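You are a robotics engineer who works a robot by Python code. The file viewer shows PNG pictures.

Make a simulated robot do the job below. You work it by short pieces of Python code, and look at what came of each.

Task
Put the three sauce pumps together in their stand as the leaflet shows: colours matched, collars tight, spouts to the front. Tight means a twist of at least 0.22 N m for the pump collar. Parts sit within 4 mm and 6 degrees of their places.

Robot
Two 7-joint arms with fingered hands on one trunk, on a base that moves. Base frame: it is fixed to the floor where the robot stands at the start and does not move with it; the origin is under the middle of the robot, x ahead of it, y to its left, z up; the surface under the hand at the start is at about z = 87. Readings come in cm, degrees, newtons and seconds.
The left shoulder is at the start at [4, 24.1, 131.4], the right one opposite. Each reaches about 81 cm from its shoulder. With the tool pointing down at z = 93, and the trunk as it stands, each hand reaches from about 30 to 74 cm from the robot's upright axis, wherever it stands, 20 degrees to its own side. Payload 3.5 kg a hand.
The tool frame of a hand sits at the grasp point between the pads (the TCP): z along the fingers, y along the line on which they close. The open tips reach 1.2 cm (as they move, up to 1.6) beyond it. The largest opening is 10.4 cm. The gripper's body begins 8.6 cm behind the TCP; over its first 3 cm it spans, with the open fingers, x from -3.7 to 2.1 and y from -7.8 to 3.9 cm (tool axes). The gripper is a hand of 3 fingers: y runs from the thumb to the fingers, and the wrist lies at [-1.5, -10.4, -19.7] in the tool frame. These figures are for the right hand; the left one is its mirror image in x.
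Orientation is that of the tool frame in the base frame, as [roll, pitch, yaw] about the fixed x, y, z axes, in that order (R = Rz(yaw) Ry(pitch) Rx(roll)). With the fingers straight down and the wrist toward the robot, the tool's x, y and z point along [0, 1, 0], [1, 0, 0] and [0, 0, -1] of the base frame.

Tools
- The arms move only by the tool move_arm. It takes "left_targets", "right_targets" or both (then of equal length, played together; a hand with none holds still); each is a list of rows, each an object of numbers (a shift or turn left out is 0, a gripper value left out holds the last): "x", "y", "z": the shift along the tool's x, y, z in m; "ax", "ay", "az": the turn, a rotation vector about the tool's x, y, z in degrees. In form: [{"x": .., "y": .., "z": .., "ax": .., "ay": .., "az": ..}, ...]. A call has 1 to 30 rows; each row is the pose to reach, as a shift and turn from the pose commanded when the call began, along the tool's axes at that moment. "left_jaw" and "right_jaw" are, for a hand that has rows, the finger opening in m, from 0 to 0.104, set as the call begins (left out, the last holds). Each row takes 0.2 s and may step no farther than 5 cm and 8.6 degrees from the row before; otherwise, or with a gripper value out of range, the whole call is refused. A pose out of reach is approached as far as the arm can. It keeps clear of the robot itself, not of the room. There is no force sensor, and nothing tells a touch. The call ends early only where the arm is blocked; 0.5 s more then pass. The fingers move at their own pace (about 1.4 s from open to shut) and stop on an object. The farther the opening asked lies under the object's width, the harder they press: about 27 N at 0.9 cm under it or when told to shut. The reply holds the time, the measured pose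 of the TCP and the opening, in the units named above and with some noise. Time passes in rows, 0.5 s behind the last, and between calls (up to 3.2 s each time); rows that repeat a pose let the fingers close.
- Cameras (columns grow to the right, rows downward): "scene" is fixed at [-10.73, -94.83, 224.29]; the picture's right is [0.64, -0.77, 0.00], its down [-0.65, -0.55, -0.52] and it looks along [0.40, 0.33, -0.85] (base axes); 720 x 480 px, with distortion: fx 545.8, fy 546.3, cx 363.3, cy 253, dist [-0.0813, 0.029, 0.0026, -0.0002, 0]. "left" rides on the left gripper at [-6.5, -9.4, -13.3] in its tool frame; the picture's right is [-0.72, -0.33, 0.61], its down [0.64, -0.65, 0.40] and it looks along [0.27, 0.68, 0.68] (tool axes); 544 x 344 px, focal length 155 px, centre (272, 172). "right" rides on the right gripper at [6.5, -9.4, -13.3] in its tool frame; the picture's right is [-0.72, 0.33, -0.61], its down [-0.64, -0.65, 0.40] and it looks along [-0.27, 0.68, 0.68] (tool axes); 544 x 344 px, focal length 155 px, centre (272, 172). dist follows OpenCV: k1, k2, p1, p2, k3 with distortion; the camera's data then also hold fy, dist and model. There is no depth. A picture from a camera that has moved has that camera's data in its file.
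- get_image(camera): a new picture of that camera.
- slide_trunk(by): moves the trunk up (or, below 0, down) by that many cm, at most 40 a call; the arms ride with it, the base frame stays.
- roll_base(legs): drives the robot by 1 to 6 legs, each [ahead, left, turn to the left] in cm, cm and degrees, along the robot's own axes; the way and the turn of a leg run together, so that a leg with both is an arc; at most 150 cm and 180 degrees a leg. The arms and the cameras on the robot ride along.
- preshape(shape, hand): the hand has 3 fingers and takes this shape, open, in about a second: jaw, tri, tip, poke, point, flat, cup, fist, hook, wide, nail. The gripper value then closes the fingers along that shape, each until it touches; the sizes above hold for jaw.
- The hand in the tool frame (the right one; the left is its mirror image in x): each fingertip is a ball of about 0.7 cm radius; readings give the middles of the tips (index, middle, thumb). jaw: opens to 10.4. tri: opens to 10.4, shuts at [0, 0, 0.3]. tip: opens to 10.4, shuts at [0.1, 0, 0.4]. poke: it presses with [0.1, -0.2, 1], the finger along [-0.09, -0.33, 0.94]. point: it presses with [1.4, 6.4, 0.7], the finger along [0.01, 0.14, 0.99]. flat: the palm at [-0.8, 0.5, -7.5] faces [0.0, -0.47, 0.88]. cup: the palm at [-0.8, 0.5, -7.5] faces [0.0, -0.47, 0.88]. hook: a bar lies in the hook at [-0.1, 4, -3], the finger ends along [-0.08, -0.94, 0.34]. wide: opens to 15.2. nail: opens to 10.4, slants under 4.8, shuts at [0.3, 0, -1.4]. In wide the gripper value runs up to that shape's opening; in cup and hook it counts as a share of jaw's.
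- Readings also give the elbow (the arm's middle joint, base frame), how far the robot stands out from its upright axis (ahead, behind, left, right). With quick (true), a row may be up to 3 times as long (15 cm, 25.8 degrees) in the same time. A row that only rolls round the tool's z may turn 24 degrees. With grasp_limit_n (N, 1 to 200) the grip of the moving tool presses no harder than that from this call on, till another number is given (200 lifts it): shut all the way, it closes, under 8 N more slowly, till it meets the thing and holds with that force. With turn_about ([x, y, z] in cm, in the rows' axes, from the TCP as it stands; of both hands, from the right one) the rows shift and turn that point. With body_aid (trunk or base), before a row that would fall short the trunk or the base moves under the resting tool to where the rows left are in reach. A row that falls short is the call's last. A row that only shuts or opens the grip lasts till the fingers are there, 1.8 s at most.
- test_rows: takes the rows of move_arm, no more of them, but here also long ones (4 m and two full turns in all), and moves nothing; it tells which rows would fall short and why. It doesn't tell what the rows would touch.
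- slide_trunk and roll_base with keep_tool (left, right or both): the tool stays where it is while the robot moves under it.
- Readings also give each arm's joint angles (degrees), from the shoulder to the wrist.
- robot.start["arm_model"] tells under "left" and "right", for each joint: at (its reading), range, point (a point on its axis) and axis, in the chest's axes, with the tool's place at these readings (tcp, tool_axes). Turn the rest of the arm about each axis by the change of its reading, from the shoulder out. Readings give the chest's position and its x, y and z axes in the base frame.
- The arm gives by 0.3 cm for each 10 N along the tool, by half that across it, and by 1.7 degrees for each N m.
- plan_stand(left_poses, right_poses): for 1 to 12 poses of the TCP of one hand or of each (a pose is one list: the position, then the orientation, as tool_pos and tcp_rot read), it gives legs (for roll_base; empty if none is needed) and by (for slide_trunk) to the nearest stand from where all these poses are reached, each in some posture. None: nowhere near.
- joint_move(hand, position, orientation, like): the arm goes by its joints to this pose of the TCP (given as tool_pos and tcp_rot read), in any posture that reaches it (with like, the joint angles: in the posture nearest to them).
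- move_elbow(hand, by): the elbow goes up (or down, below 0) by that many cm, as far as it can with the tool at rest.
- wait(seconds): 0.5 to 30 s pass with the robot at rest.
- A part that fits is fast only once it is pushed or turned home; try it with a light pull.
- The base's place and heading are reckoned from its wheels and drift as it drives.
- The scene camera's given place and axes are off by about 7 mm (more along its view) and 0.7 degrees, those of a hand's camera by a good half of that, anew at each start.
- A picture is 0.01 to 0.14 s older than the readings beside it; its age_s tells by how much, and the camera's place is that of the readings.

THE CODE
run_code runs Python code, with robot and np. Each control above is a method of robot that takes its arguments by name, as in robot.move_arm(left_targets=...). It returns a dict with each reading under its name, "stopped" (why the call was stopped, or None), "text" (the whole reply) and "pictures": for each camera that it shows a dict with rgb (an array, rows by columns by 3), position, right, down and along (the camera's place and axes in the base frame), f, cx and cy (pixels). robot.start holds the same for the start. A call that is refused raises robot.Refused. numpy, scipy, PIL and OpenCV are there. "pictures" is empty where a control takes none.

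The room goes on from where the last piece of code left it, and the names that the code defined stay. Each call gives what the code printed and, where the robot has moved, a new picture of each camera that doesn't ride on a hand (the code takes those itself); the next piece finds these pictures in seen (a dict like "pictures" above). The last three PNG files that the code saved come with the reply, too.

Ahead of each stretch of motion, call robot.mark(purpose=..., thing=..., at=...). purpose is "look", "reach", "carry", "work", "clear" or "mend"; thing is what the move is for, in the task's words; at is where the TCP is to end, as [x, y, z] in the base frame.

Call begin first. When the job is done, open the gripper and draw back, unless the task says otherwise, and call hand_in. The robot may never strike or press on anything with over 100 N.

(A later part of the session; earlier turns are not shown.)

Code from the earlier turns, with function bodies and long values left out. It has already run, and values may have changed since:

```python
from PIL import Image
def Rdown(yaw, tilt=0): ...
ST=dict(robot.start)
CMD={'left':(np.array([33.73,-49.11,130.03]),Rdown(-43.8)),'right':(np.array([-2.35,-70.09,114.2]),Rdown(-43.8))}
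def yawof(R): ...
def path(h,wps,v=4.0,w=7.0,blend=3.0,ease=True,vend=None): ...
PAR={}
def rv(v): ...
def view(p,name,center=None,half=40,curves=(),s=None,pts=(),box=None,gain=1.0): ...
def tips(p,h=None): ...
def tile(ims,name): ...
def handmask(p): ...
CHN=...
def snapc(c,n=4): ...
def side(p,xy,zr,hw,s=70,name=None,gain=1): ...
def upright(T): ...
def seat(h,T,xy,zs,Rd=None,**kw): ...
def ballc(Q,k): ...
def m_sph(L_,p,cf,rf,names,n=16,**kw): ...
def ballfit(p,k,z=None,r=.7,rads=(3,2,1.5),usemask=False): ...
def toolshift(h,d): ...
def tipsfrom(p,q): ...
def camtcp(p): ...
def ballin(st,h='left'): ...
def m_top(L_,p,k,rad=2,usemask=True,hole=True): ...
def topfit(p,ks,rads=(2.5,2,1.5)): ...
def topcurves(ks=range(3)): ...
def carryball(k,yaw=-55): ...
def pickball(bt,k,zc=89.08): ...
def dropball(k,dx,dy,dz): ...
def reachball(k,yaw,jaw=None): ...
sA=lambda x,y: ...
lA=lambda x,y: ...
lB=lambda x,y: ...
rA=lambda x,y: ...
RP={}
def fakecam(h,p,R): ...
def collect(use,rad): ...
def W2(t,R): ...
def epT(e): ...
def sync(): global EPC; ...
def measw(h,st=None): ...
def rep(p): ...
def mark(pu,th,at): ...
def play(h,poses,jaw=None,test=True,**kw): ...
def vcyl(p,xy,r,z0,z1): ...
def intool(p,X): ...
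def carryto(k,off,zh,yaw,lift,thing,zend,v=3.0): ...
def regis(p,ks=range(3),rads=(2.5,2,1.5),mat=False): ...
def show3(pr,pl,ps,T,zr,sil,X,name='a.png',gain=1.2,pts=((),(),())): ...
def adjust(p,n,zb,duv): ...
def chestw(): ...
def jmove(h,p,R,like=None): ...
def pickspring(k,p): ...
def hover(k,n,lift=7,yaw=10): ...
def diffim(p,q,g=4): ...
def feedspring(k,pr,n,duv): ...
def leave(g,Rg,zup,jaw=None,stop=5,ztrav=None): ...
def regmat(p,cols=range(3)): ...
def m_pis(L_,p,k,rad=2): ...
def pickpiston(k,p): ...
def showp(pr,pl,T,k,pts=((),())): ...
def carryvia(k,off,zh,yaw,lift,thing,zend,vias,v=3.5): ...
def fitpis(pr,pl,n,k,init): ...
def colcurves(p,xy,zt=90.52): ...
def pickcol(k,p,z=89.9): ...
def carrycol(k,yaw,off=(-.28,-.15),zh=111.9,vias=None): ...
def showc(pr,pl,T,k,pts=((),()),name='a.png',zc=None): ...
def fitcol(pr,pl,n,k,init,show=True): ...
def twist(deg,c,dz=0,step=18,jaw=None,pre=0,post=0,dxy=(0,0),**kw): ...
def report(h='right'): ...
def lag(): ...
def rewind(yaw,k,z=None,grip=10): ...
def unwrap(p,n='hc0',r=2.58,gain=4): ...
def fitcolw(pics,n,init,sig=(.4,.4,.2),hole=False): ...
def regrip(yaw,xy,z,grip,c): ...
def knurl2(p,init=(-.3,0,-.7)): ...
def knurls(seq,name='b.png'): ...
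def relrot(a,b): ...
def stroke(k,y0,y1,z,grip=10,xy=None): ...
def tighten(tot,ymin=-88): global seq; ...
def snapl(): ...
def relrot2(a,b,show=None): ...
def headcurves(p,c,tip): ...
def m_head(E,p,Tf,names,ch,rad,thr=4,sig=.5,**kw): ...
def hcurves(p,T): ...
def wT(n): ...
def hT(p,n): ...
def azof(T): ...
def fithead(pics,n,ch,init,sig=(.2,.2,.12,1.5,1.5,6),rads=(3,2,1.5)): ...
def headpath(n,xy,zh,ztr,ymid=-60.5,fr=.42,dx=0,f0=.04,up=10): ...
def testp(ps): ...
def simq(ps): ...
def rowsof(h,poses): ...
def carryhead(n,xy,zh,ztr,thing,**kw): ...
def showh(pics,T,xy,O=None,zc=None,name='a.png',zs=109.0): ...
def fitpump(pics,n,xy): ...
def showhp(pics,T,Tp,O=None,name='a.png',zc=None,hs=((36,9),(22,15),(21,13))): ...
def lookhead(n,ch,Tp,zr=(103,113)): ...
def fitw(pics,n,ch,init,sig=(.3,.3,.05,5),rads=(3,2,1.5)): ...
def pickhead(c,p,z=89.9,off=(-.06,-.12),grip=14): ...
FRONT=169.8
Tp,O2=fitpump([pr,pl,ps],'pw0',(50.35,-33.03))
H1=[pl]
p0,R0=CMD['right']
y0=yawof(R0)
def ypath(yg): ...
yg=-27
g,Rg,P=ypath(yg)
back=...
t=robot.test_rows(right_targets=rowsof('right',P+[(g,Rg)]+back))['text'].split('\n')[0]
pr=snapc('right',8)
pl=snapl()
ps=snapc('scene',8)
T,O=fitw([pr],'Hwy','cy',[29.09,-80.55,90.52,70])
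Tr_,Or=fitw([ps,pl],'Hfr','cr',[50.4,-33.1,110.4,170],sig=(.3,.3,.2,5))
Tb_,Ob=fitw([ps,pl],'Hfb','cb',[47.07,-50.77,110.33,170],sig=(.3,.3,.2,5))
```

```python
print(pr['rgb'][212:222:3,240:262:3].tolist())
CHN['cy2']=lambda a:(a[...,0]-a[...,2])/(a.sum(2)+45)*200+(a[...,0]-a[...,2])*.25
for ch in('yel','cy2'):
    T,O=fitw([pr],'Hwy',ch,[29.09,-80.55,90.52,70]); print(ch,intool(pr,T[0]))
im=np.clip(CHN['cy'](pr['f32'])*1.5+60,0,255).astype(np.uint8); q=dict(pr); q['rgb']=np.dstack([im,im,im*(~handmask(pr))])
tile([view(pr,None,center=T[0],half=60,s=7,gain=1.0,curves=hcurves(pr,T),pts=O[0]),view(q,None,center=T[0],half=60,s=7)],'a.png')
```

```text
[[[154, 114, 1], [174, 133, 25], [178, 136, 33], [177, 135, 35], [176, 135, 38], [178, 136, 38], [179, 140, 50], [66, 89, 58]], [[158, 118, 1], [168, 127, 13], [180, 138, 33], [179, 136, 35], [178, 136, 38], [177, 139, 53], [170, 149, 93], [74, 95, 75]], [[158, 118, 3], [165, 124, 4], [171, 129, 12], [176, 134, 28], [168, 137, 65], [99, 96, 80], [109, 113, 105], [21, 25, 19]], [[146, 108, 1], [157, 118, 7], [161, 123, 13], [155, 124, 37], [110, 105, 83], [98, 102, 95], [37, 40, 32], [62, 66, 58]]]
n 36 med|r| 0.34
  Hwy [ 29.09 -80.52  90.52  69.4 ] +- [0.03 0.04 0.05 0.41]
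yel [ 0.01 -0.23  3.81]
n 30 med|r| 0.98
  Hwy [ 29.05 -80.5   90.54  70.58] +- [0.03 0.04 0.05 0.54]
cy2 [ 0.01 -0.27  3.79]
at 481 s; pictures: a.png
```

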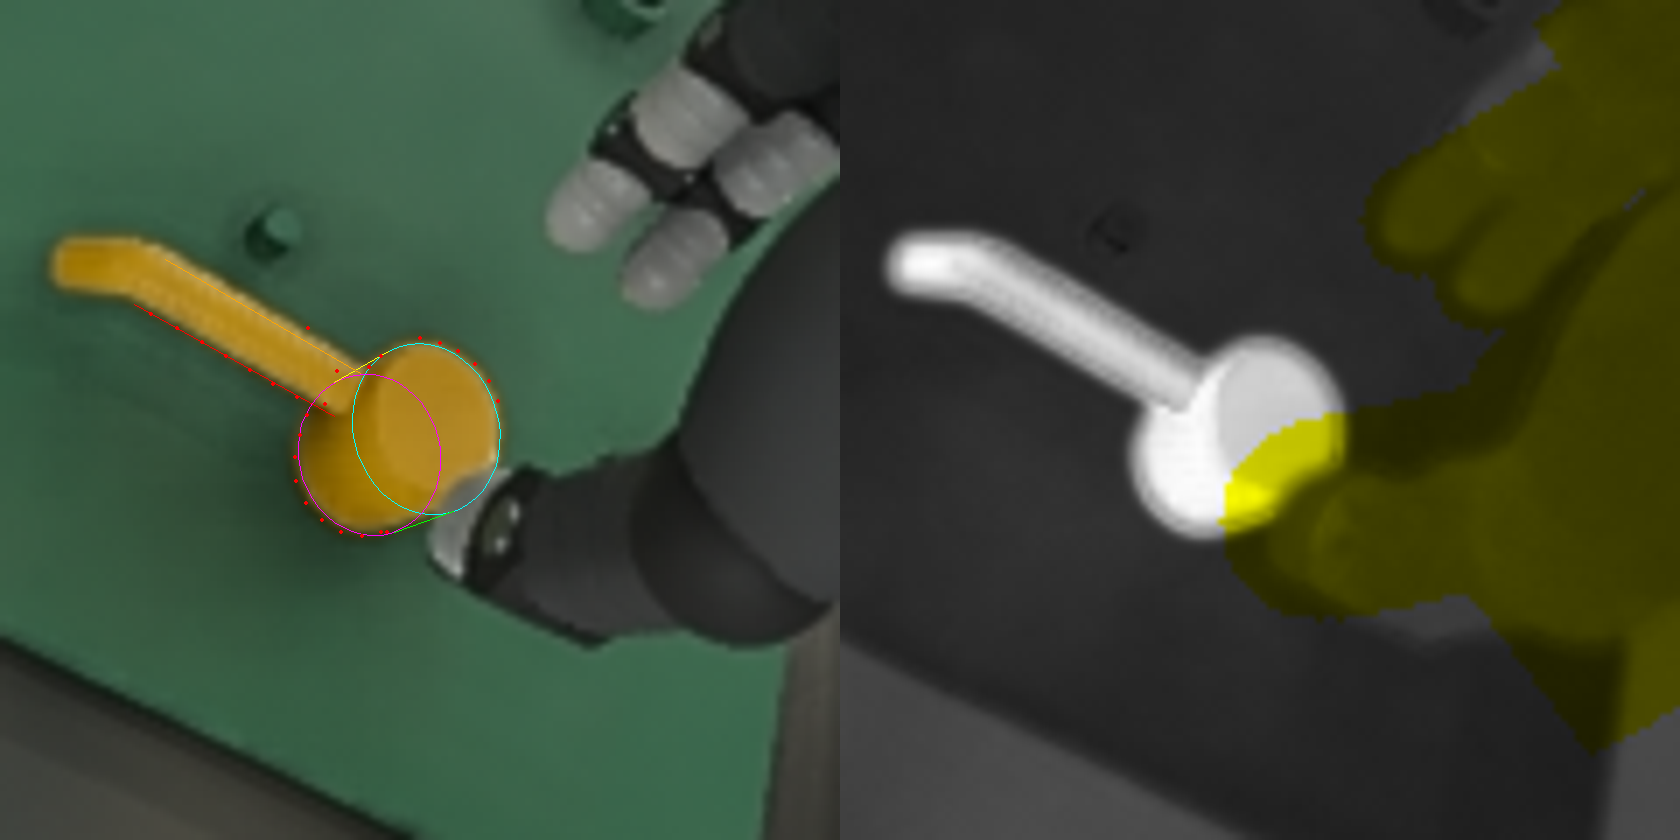

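```python
ra,rb=pickhead(np.array([29.08,-80.52,90.52]),pr)
assert 1.9<ST['right_grip_width']<3.1
T,O=fithead([rb],'hhy','yel',[-.2,-.1,-.6,0,0,6.5],sig=(.2,.2,.08,1,1,4))
tile([view(q,None,box=(190,130,320,260),s=7,gain=1.3,curves=hcurves(q,T)) for q in(ra,rb)],'c.png')
pr,pl,ps=carryhead('hhy',(48.62,-41.98),111.6,114.6,'yellow pump head',fr=.42,ymid=-62,up=7)
regis(pr,ks=[])
T,O=fithead([pr,pl,ps],'hhy','yel',PAR['hhy'].copy(),sig=(.15,.15,.12,1.,1.,3))
Tp,O2=fitpump([pr,pl,ps],'pw1',(48.62,-41.98)); showhp([pr,pl,ps],T,Tp,[a+b for a,b in zip(O,O2)],hs=((36,9),(24,13),(21,13)))
side(pl,Tp[0][:2],(103,113),3.5,s=90,name='b.png',gain=1.3)
```

```text
t 481.5 right rows 2 cmd [ 29.15 -80.44  89.9 ] yaw -27.0 err [-0.01  0.05 -0.15] [0.09 0.18 0.37] fk [ 0.01  0.23 -0.02] [0.06 0.11 0.29] w 4.5 q [  97  104 -136   94   44  -16   54] chz 131.09
  NOTE ["right joints allow a turn about the tool's z of: [180.0, 0.0]"]
t 483.2 right rows 2 cmd [ 29.15 -80.44  89.9 ] yaw -27.0 err [-0.06  0.06 -0.1 ] [0.09 0.18 0.37] fk [-0.01  0.24  0.03] [0.01 0.09 0.3 ] w 2.41 q [  97  104 -136   94   44  -16   54] chz 131.09
  NOTE ["right joints allow a turn about the tool's z of: [180.0, 0.0]"]
[[0.58, 1.78, 0.37], [-1.06, 1.78, 0.3], [-0.01, -2.11, 0.28]] (array([-0.24, -0.09]), np.float64(2.0376495034328683))
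n 24 med|r| 0.30
  hhy [-0.16 -0.03 -0.62  0.08 -0.01  6.71] +- [0.05 0.08 0.08 0.99 0.96 1.03]
origin [ 29.07 -80.6   90.48] axis [ 0. -0.  1.] spout az 69.9 foot [ 29.06 -80.59  88.06]
18
t 487.4 right rows 18 cmd [ 48.48 -41.9  111.6 ] yaw 72.9 err [-0.16  0.21  0.09] [0.32 0.01 0.1 ] fk [0.   0.12 0.14] [ 0.26 -0.07  0.01] w 2.16 q [ 83  59 -76  98 109 -67 -40] chz 131.22
  NOTE ["right joints allow a turn about the tool's z of: [190.0, -140.0]"]
[[0.59, 1.67, 0.39], [-0.99, 1.78, 0.38], [0.12, -2.02, 0.34]]
n 80 med|r| 0.60
  hhy [-0.21  0.01 -0.56  1.06  0.53  7.07] +- [0.03 0.04 0.03 0.95 0.5  0.7 ]
origin [ 48.56 -41.88 112.19] axis [0.01 0.01 1.  ] spout az 169.9 foot [ 48.53 -41.9  109.77]
n 80 med|r| 0.54
  pw1 [ 48.59 -41.99 104.43   0.03  -0.23] +- [0.02 0.02 0.03 0.62 0.49]
stem top [ 48.57 -41.99 109.13]
at 487 s; pictures: scene, c.png, a.png, b.png
```

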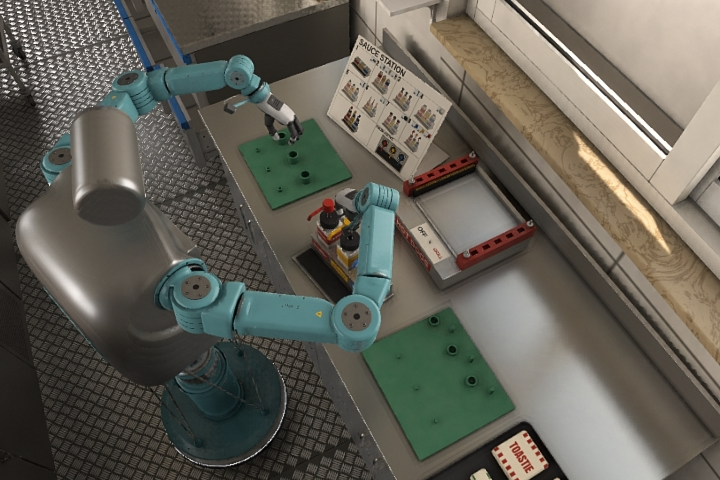

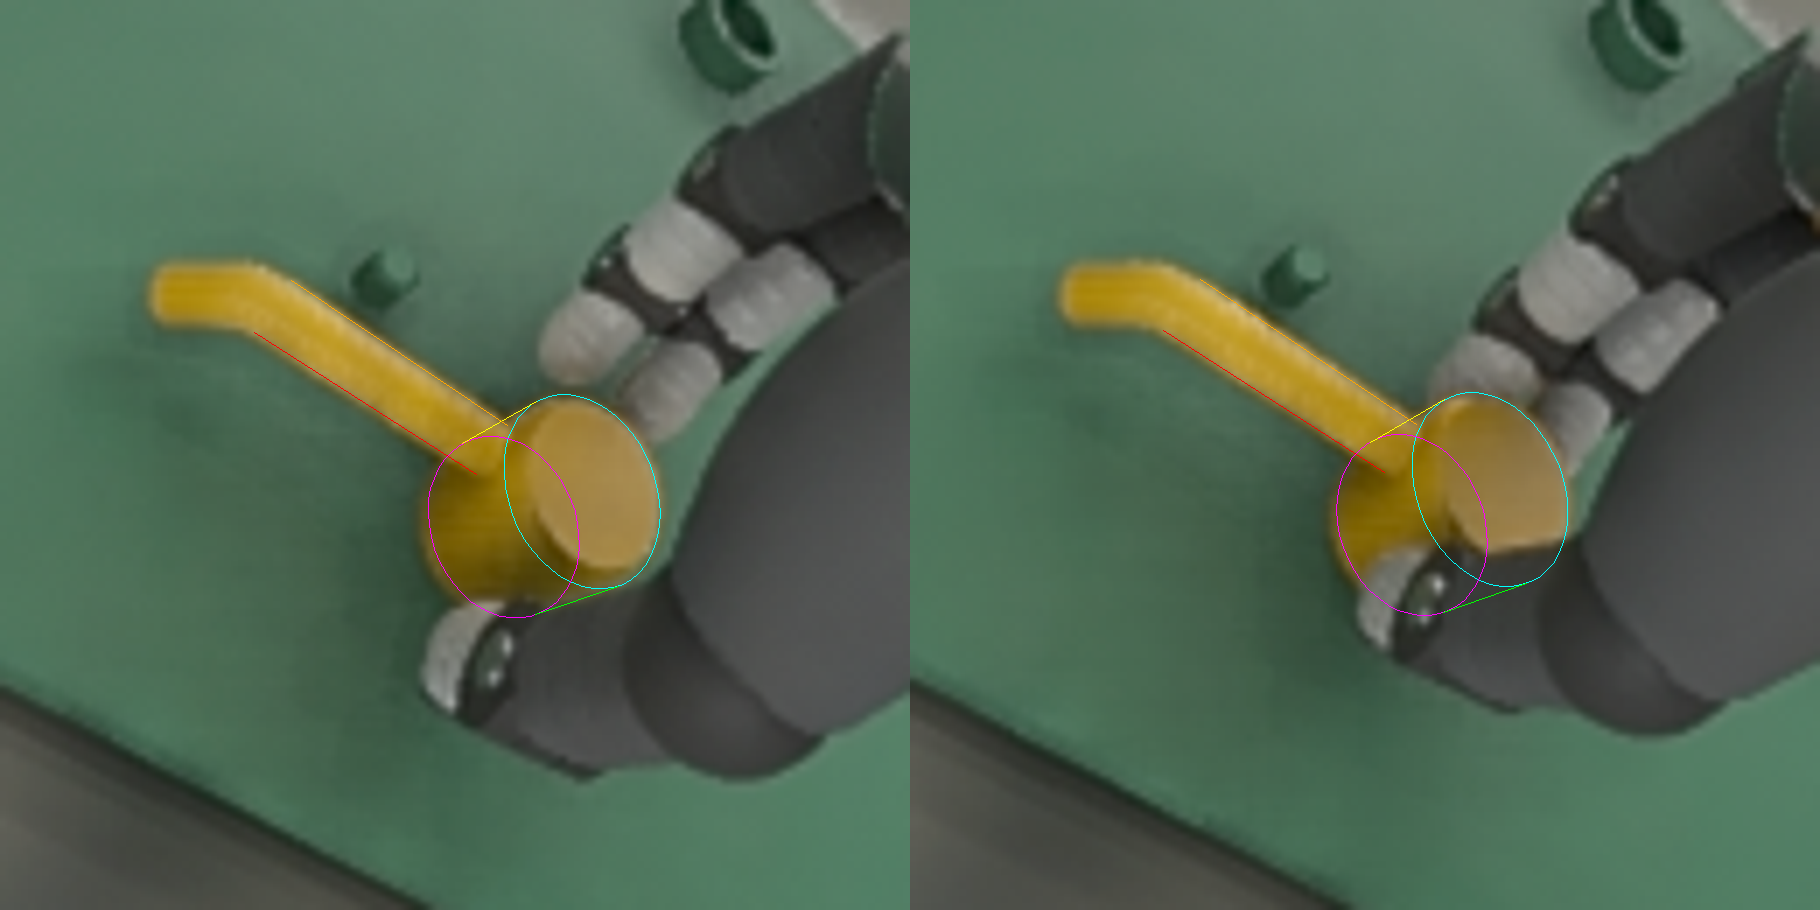

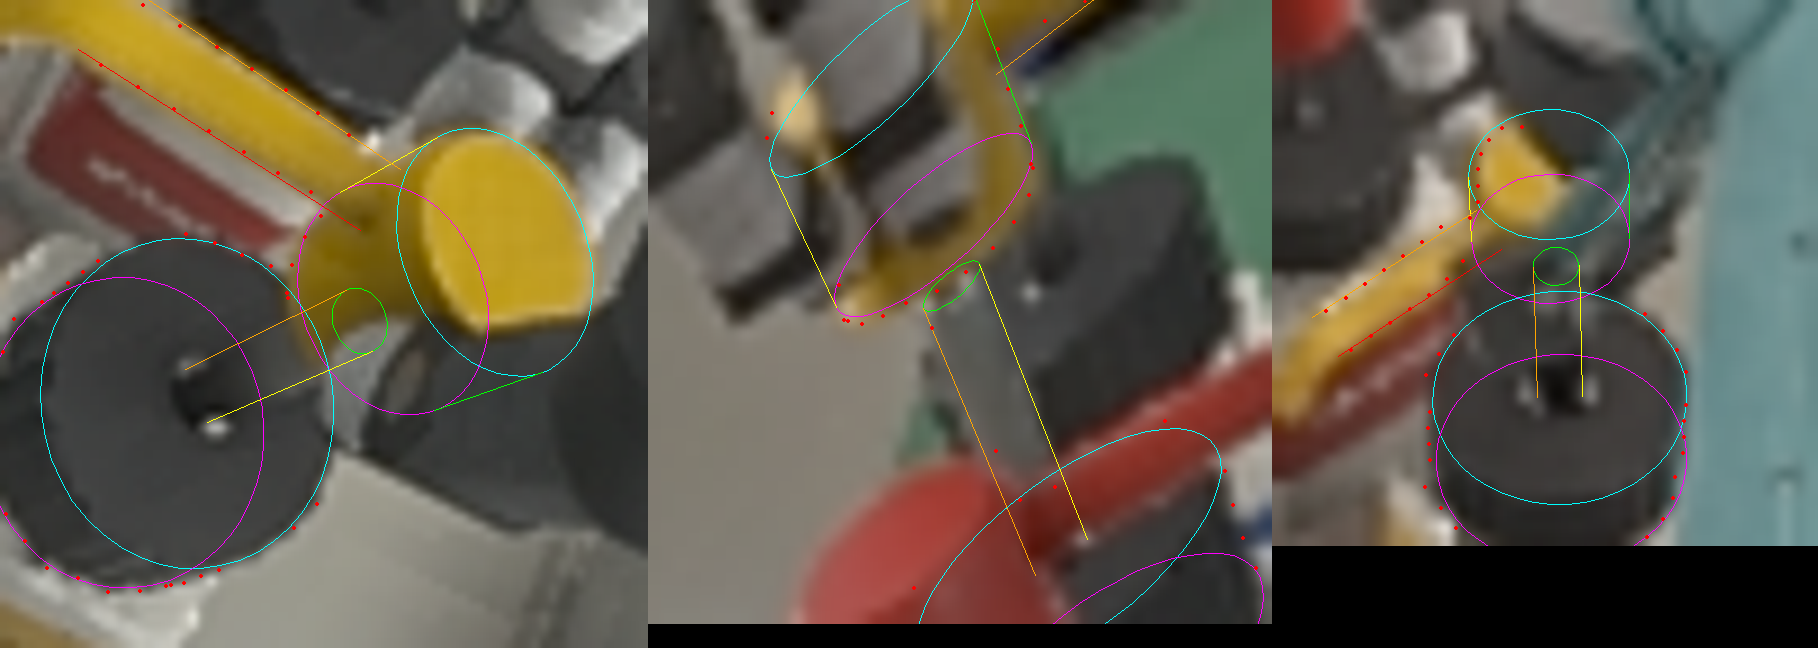

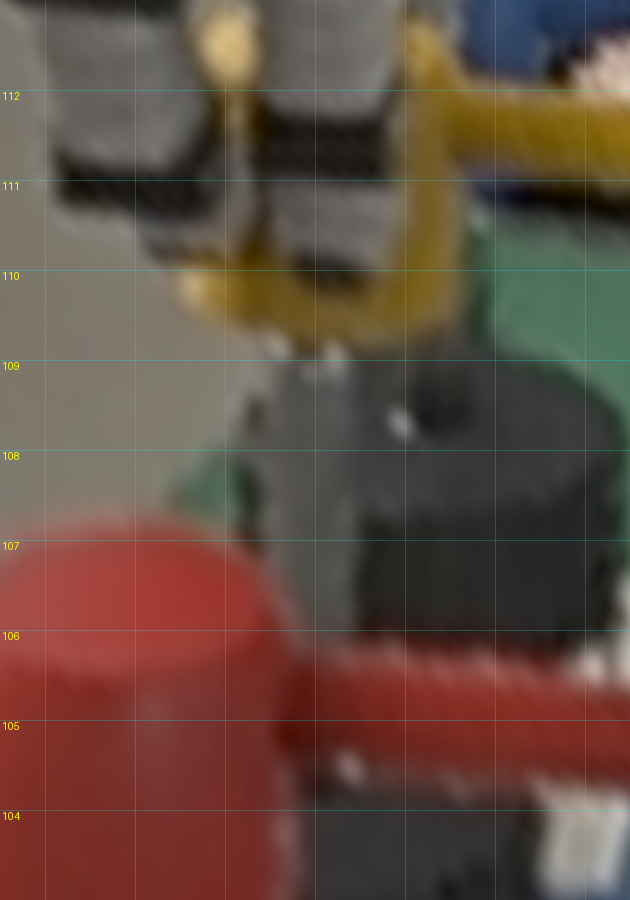

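```python
PAR['hhy'][3:5]=[.5,.4]; T=hT(pr,'hhy')(PAR); Rd=rv([0,0,FRONT+.7])
seat('right',T,np.array([48.63,-41.97]),[111.8,111.4,111.0,110.75],Rd=Rd)
pr,pl,ps,T=lookhead('hhy','yel',Tp); H1=[pl]; side(pl,Tp[0][:2],(103,113),3.5,s=80,name='b.png',gain=1.3)
```

```text
t 488.5 right rows 4 cmd [ 48.56 -42.   110.16] yaw 73.4 err [-0.08  0.08  0.16] [-0.04  0.08  0.04] fk [-0.02  0.08  0.3 ] [-0.02  0.06 -0.17] w 2.16 q [ 82  59 -76  98 108 -65 -42] chz 131.23
  NOTE ["right joints allow a turn about the tool's z of: [190.0, -140.0]"]
[[0.59, 1.67, 0.39], [-0.99, 1.78, 0.38], [0.12, -2.02, 0.34]]
n 82 med|r| 0.59
  hhy [-0.18  0.   -0.58  2.26  1.02  7.5 ] +- [0.03 0.04 0.03 1.36 0.54 0.67]
origin [ 48.62 -42.01 110.95] axis [0.02 0.03 1.  ] spout az 170.8 foot [ 48.57 -42.08 108.53]
at 489 s; pictures: scene, a.png, b.png
```

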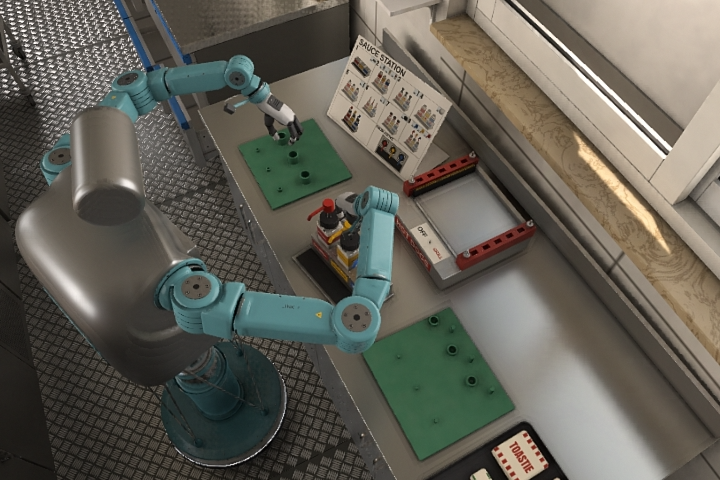

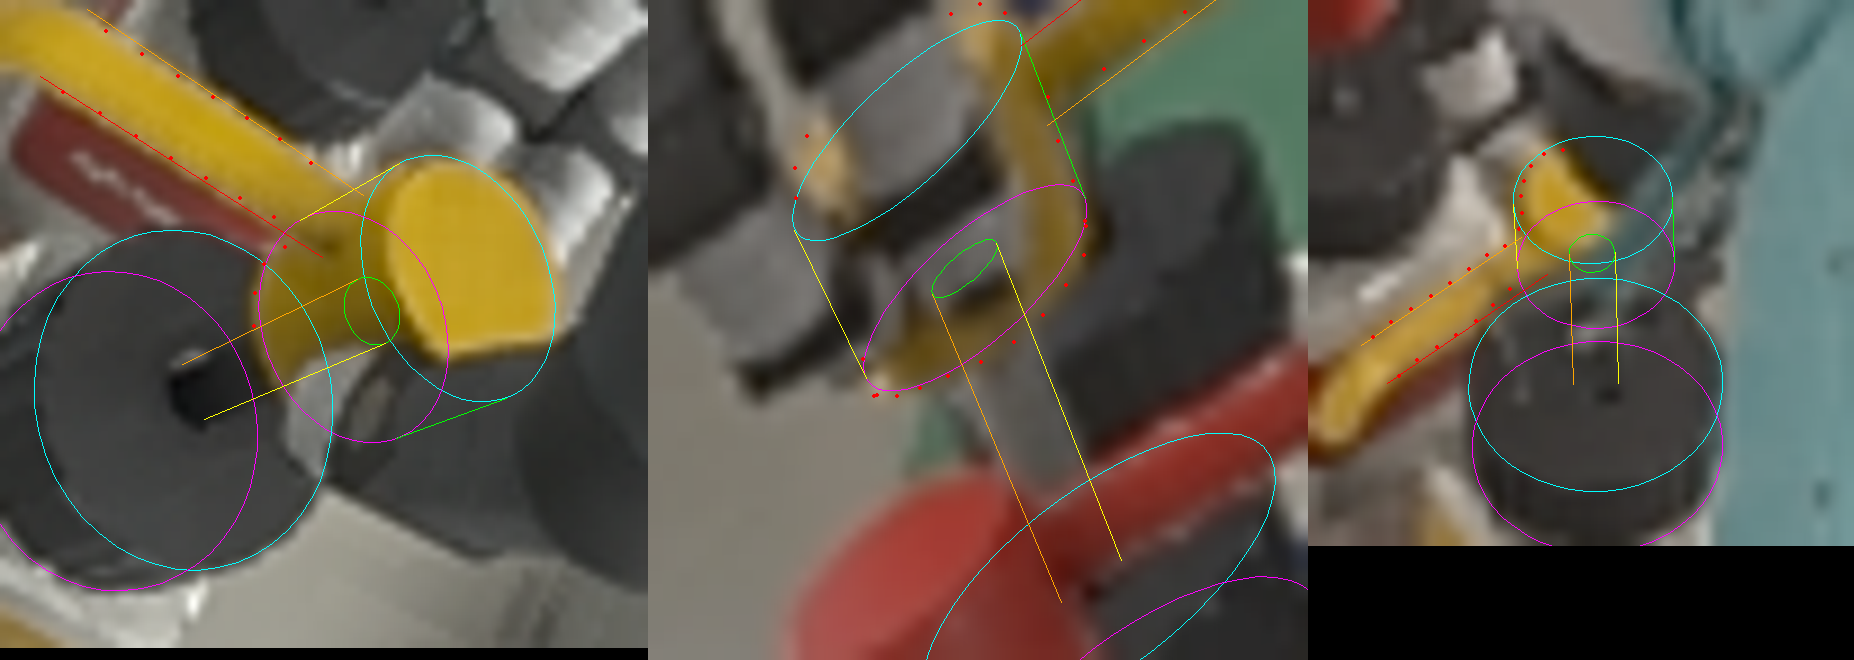

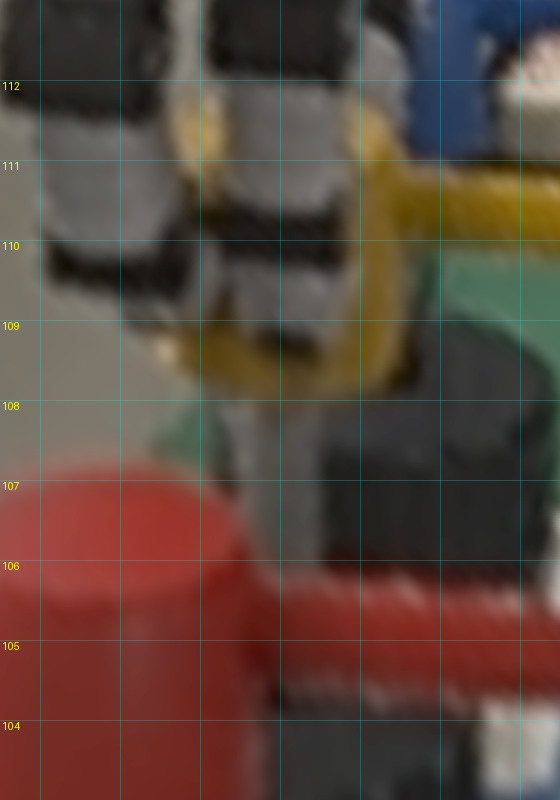

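```python
p0,R0=CMD['right']; mark('work','yellow pump head',[p0[0],p0[1],109.6])
play('right',[(np.r_[p0[:2],z],R0) for z in(109.9,109.5,109.1,108.95,108.95,108.95,109.5)],jaw=0,grasp_limit_n=20)
PAR['hhy'][3:5]=[.5,.4]
pr,pl,ps,T=lookhead('hhy','yel',Tp); H1.append(pl); tile([side(p,Tp[0][:2],(103,113),3.5,s=80,gain=1.3) for p in H1],'b.png')
```

```text
t 490.4 right rows 7 cmd [ 48.56 -42.   109.5 ] yaw 73.4 err [-0.02  0.15  0.38] [ 0.02 -0.05 -0.06] fk [-0.01  0.16  0.3 ] [-0.03 -0.02 -0.15] w 2.19 q [ 81  58 -76  98 108 -65 -42] chz 131.22
  NOTE ["right joints allow a turn about the tool's z of: [190.0, -140.0]"]
[[0.51, 1.64, 0.32], [-1.07, 1.54, 0.31], [0.12, -2.02, 0.34]]
n 84 med|r| 0.61
  hhy [-0.23 -0.01 -0.61  2.57  0.33  5.19] +- [0.03 0.04 0.03 1.32 0.5  0.67]
origin [ 48.7  -41.96 110.4 ] axis [0.01 0.04 1.  ] spout az 168.5 foot [ 48.67 -42.05 107.98]
at 490 s; pictures: scene, a.png, b.png
```

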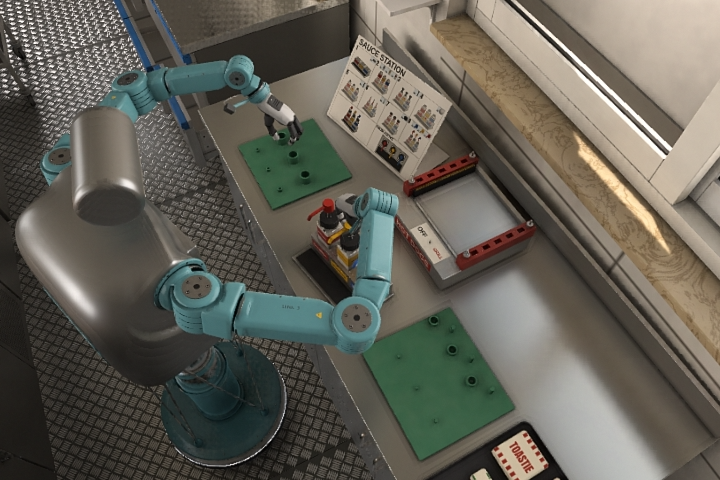

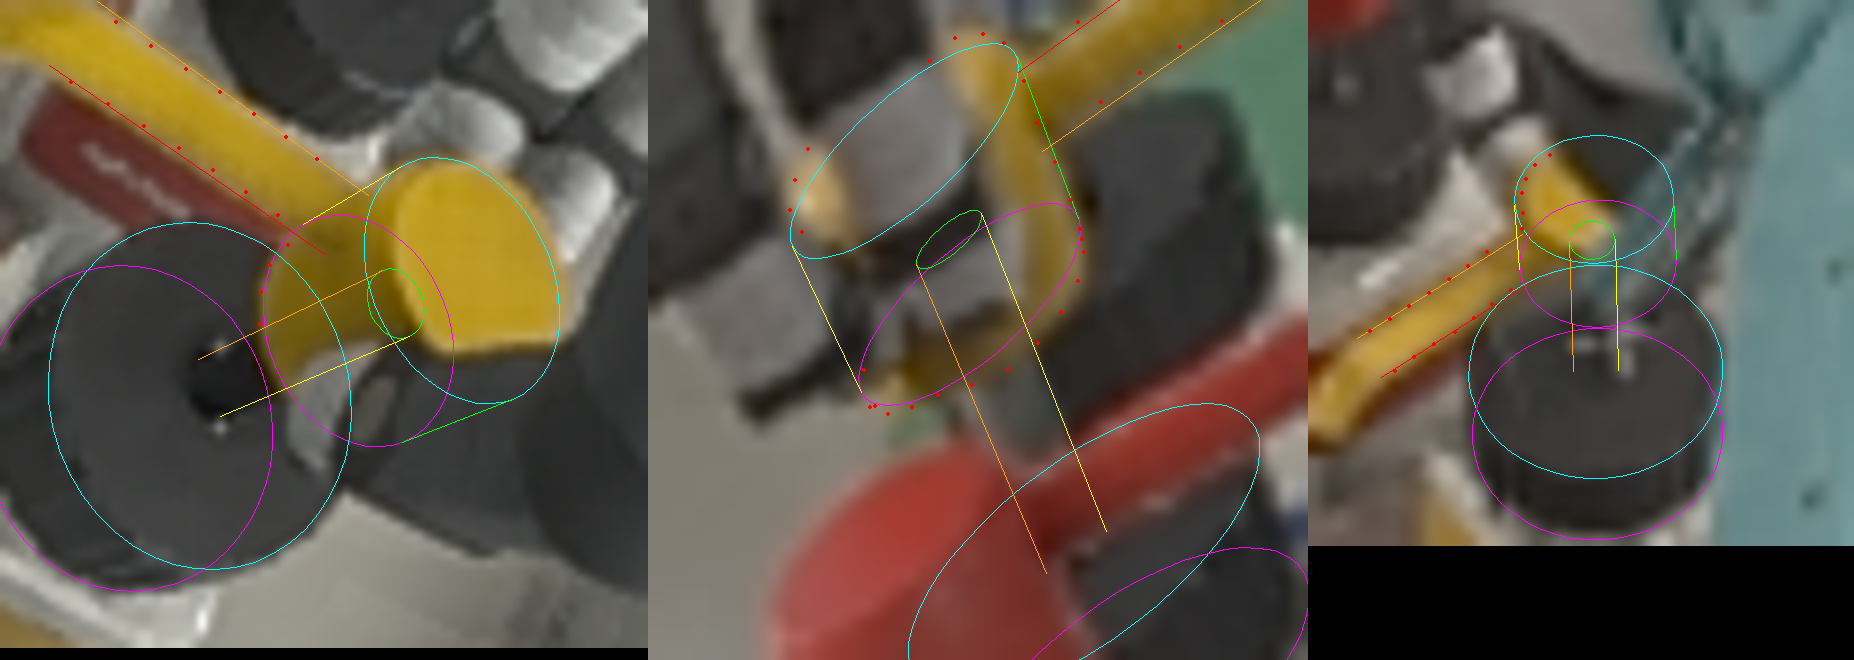

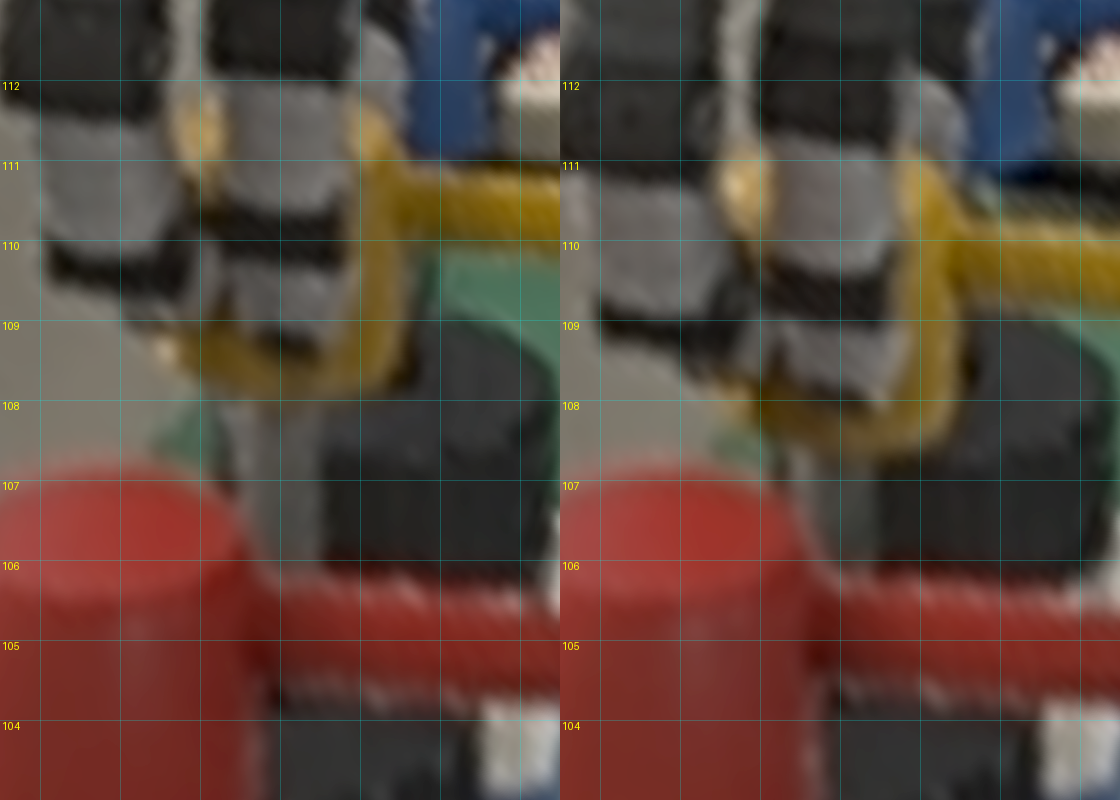

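```python
p0,R0=CMD['right']
play('right',[(np.r_[p0[:2],z],R0) for z in(109.9,110.22)],jaw=0,grasp_limit_n=12)
PAR['hhy'][3:5]=[.5,.4]
pr,pl,ps,T=lookhead('hhy','yel',Tp); tile([side(p,Tp[0][:2],(98,113),3.5,s=58,gain=1.3) for p in(H1[-1],pl)],'b.png')
Tq,_=fitpump([pr,pl,ps],'tmpp',Tp[0][:2])
```

```text
t 491.3 right rows 2 cmd [ 48.56 -42.   110.22] yaw 73.4 err [-0.04  0.06 -0.03] [0.05 0.05 0.04] fk [ 0.09  0.1  -0.02] [-0.01 -0.16 -0.07] w 2.18 q [ 81  58 -76  98 108 -65 -42] chz 131.22
  NOTE ["right joints allow a turn about the tool's z of: [190.0, -140.0]"]
[[0.57, 1.67, 0.37], [-1.08, 1.76, 0.4], [-0.01, -2.02, 0.28]]
n 80 med|r| 0.61
  hhy [-0.24 -0.04 -0.57  2.4   1.27  7.17] +- [0.03 0.04 0.03 1.38 0.54 0.67]
origin [ 48.76 -42.05 110.67] axis [0.03 0.03 1.  ] spout az 170.4 foot [ 48.7  -42.13 108.26]
n 79 med|r| 0.52
  tmpp [ 48.66 -41.96 104.49   0.14   0.01] +- [0.02 0.02 0.04 0.63 0.5 ]
stem top [ 48.66 -41.97 109.19]
at 492 s; pictures: scene, a.png, b.png
```

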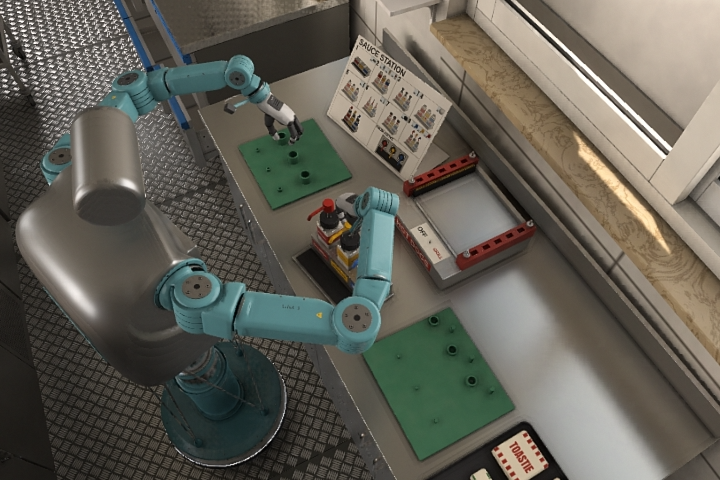

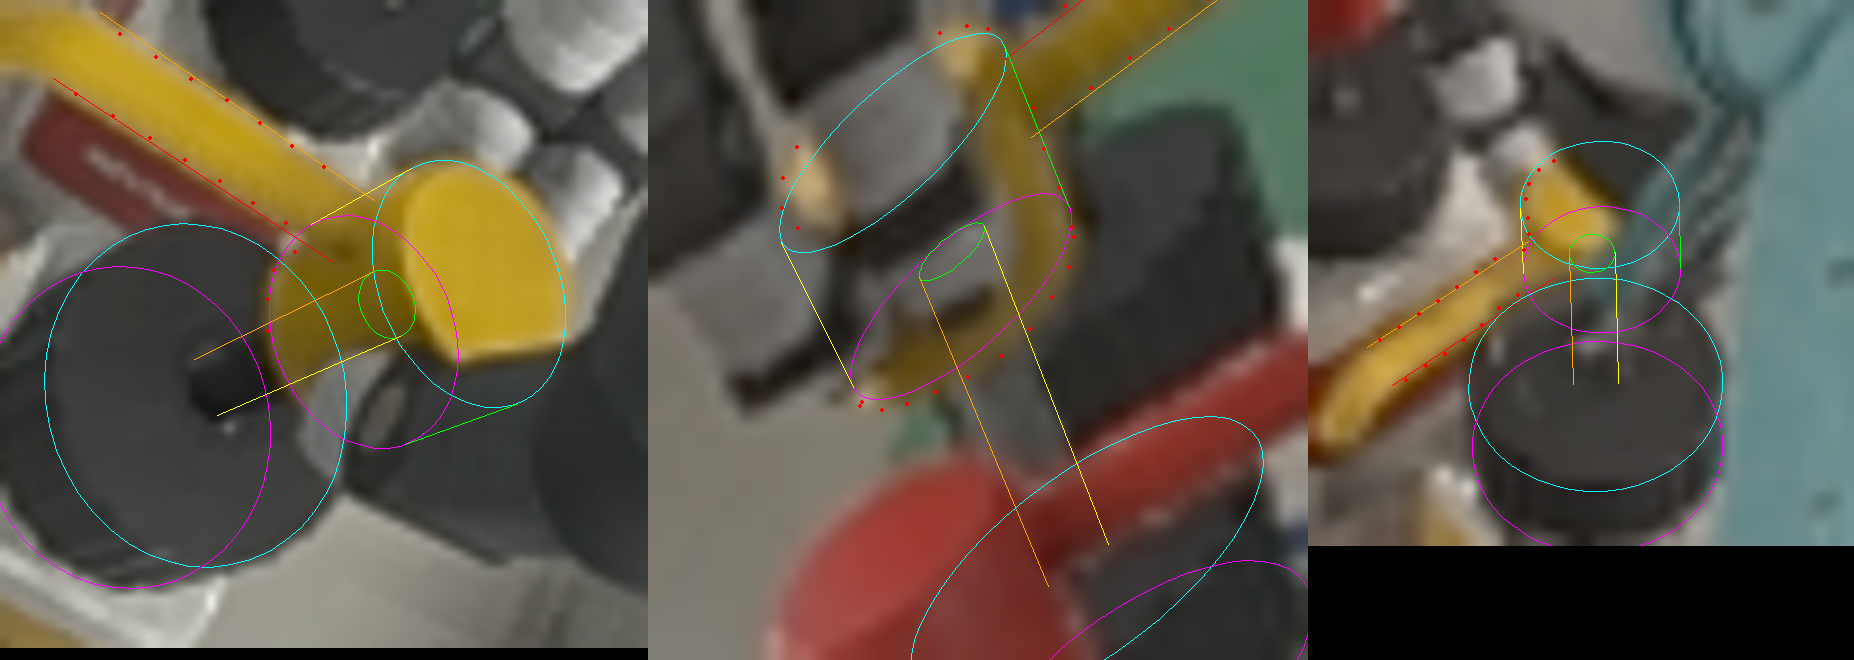

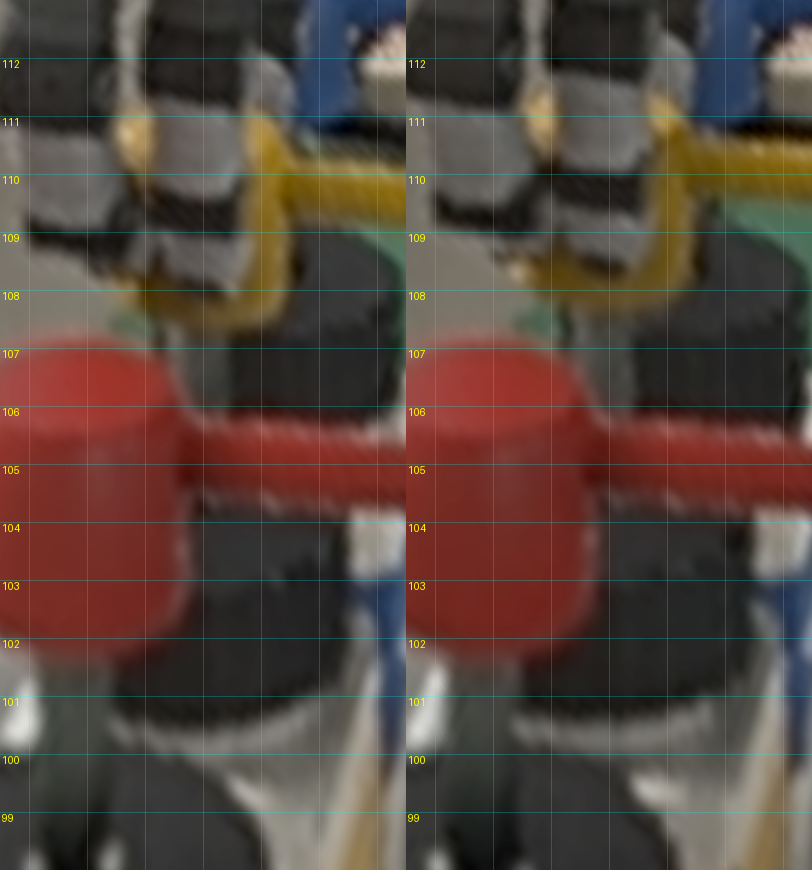

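```python
p0,R0=CMD['right']
play('right',[(np.r_[p0[:2]+[-.04,0],z],R0) for z in(109.85,109.55,109.75)])
mark('clear','yellow pump head',[40,-62,120])
play('right',[CMD['right']]*2,jaw=4.6)
PAR['hhy'][3:5]=[.5,.4]
pr,pl,ps,T=lookhead('hhy','yel',Tp); H1.append(pl)
assert abs(azof(T)-169.8)<3.5
p0,R0=CMD['right']
P=path('right',[(np.r_[p0[:2],115.5],R0),(np.r_[46,-52,119],Rdown(55)),(np.r_[43,-68,119],Rdown(25))],4,7,2.0)
print([(p.round(2)) for p,R in P[:3]])
play('right',P)
pr=snapc('right',8); pl=snapl(); ps=snapc('scene',12)
Tr_,Or=fitw([ps,pl],'Hfr','cr',[50.4,-33.1,110.4,170],sig=(.3,.3,.2,5)); Ty_,Oy=fitw([ps,pl],'Hfy','yel',[48.7,-42,110.4,170],sig=(.3,.3,.2,5)); Tb_,Ob=fitw([ps,pl],'Hfb','cb',[47.07,-50.77,110.33,170],sig=(.3,.3,.2,5))
view(ps,'b.png',center=np.r_[46,-42,100],half=68,s=7)
Image.fromarray(pr['rgb']).resize((1360,860),Image.BICUBIC).save('c.png')
Image.fromarray(pl['rgb']).crop((260,0,440,180)).resize((1080,1080),Image.BICUBIC).save('a.png')
```

```text
t 492.6 right rows 3 cmd [ 48.52 -42.   109.75] yaw 73.4 err [0.13 0.06 0.09] [ 0.02 -0.05  0.04] fk [0.14 0.06 0.12] [ 0.03 -0.1  -0.15] w 2.19 q [ 81  58 -76  97 108 -65 -42] chz 131.23
  NOTE ["right joints allow a turn about the tool's z of: [190.0, -140.0]"]
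t 494.1 right rows 2 cmd [ 48.52 -42.   109.75] yaw 73.4 err [ 0.07 -0.03  0.  ] [0.05 0.05 0.04] fk [0.13 0.03 0.04] [-0.03 -0.06 -0.06] w 4.34 q [ 81  58 -76  97 108 -65 -42] chz 131.23
  NOTE ["right joints allow a turn about the tool's z of: [190.0, -140.0]"]
[[0.58, 3.01, 0.42], [-1.12, 3.07, 0.42], [0.05, -3.13, 0.35]]
n 86 med|r| 0.62
  hhy [-0.12 -0.02 -0.78  1.71  0.84  5.84] +- [0.03 0.04 0.03 1.36 0.5  0.61]
origin [ 48.71 -42.14 110.44] axis [0.01 0.02 1.  ] spout az 169.2 foot [ 48.67 -42.2  108.02]
[array([ 48.52, -42.  , 112.11]), array([ 48.33, -42.73, 115.49]), array([ 47.48, -46.1 , 116.93])]
t 496.6 right rows 10 cmd [ 43. -68. 119.] yaw 25.0 err [0.08 0.05 0.14] [ 0.13 -0.05 -0.03] fk [-0.01  0.1   0.05] [ 0.09 -0.04 -0.12] w 4.34 q [ 84  90 -67  94 106 -69 -24] chz 131.64
  NOTE ["right joints allow a turn about the tool's z of: [190.0, -70.0]"]
n 84 med|r| 0.90
  Hfr [ 50.14 -33.12 110.48 169.16] +- [0.03 0.04 0.02 0.71]
n 92 med|r| 0.49
  Hfy [ 48.59 -42.03 110.51 169.82] +- [0.02 0.04 0.02 0.7 ]
n 74 med|r| 0.50
  Hfb [ 46.84 -50.82 110.67 172.84] +- [0.03 0.04 0.03 0.79]
b.png box (275, 185, 411, 321) s 7
at 497 s; pictures: scene, b.png, c.png, a.png
```

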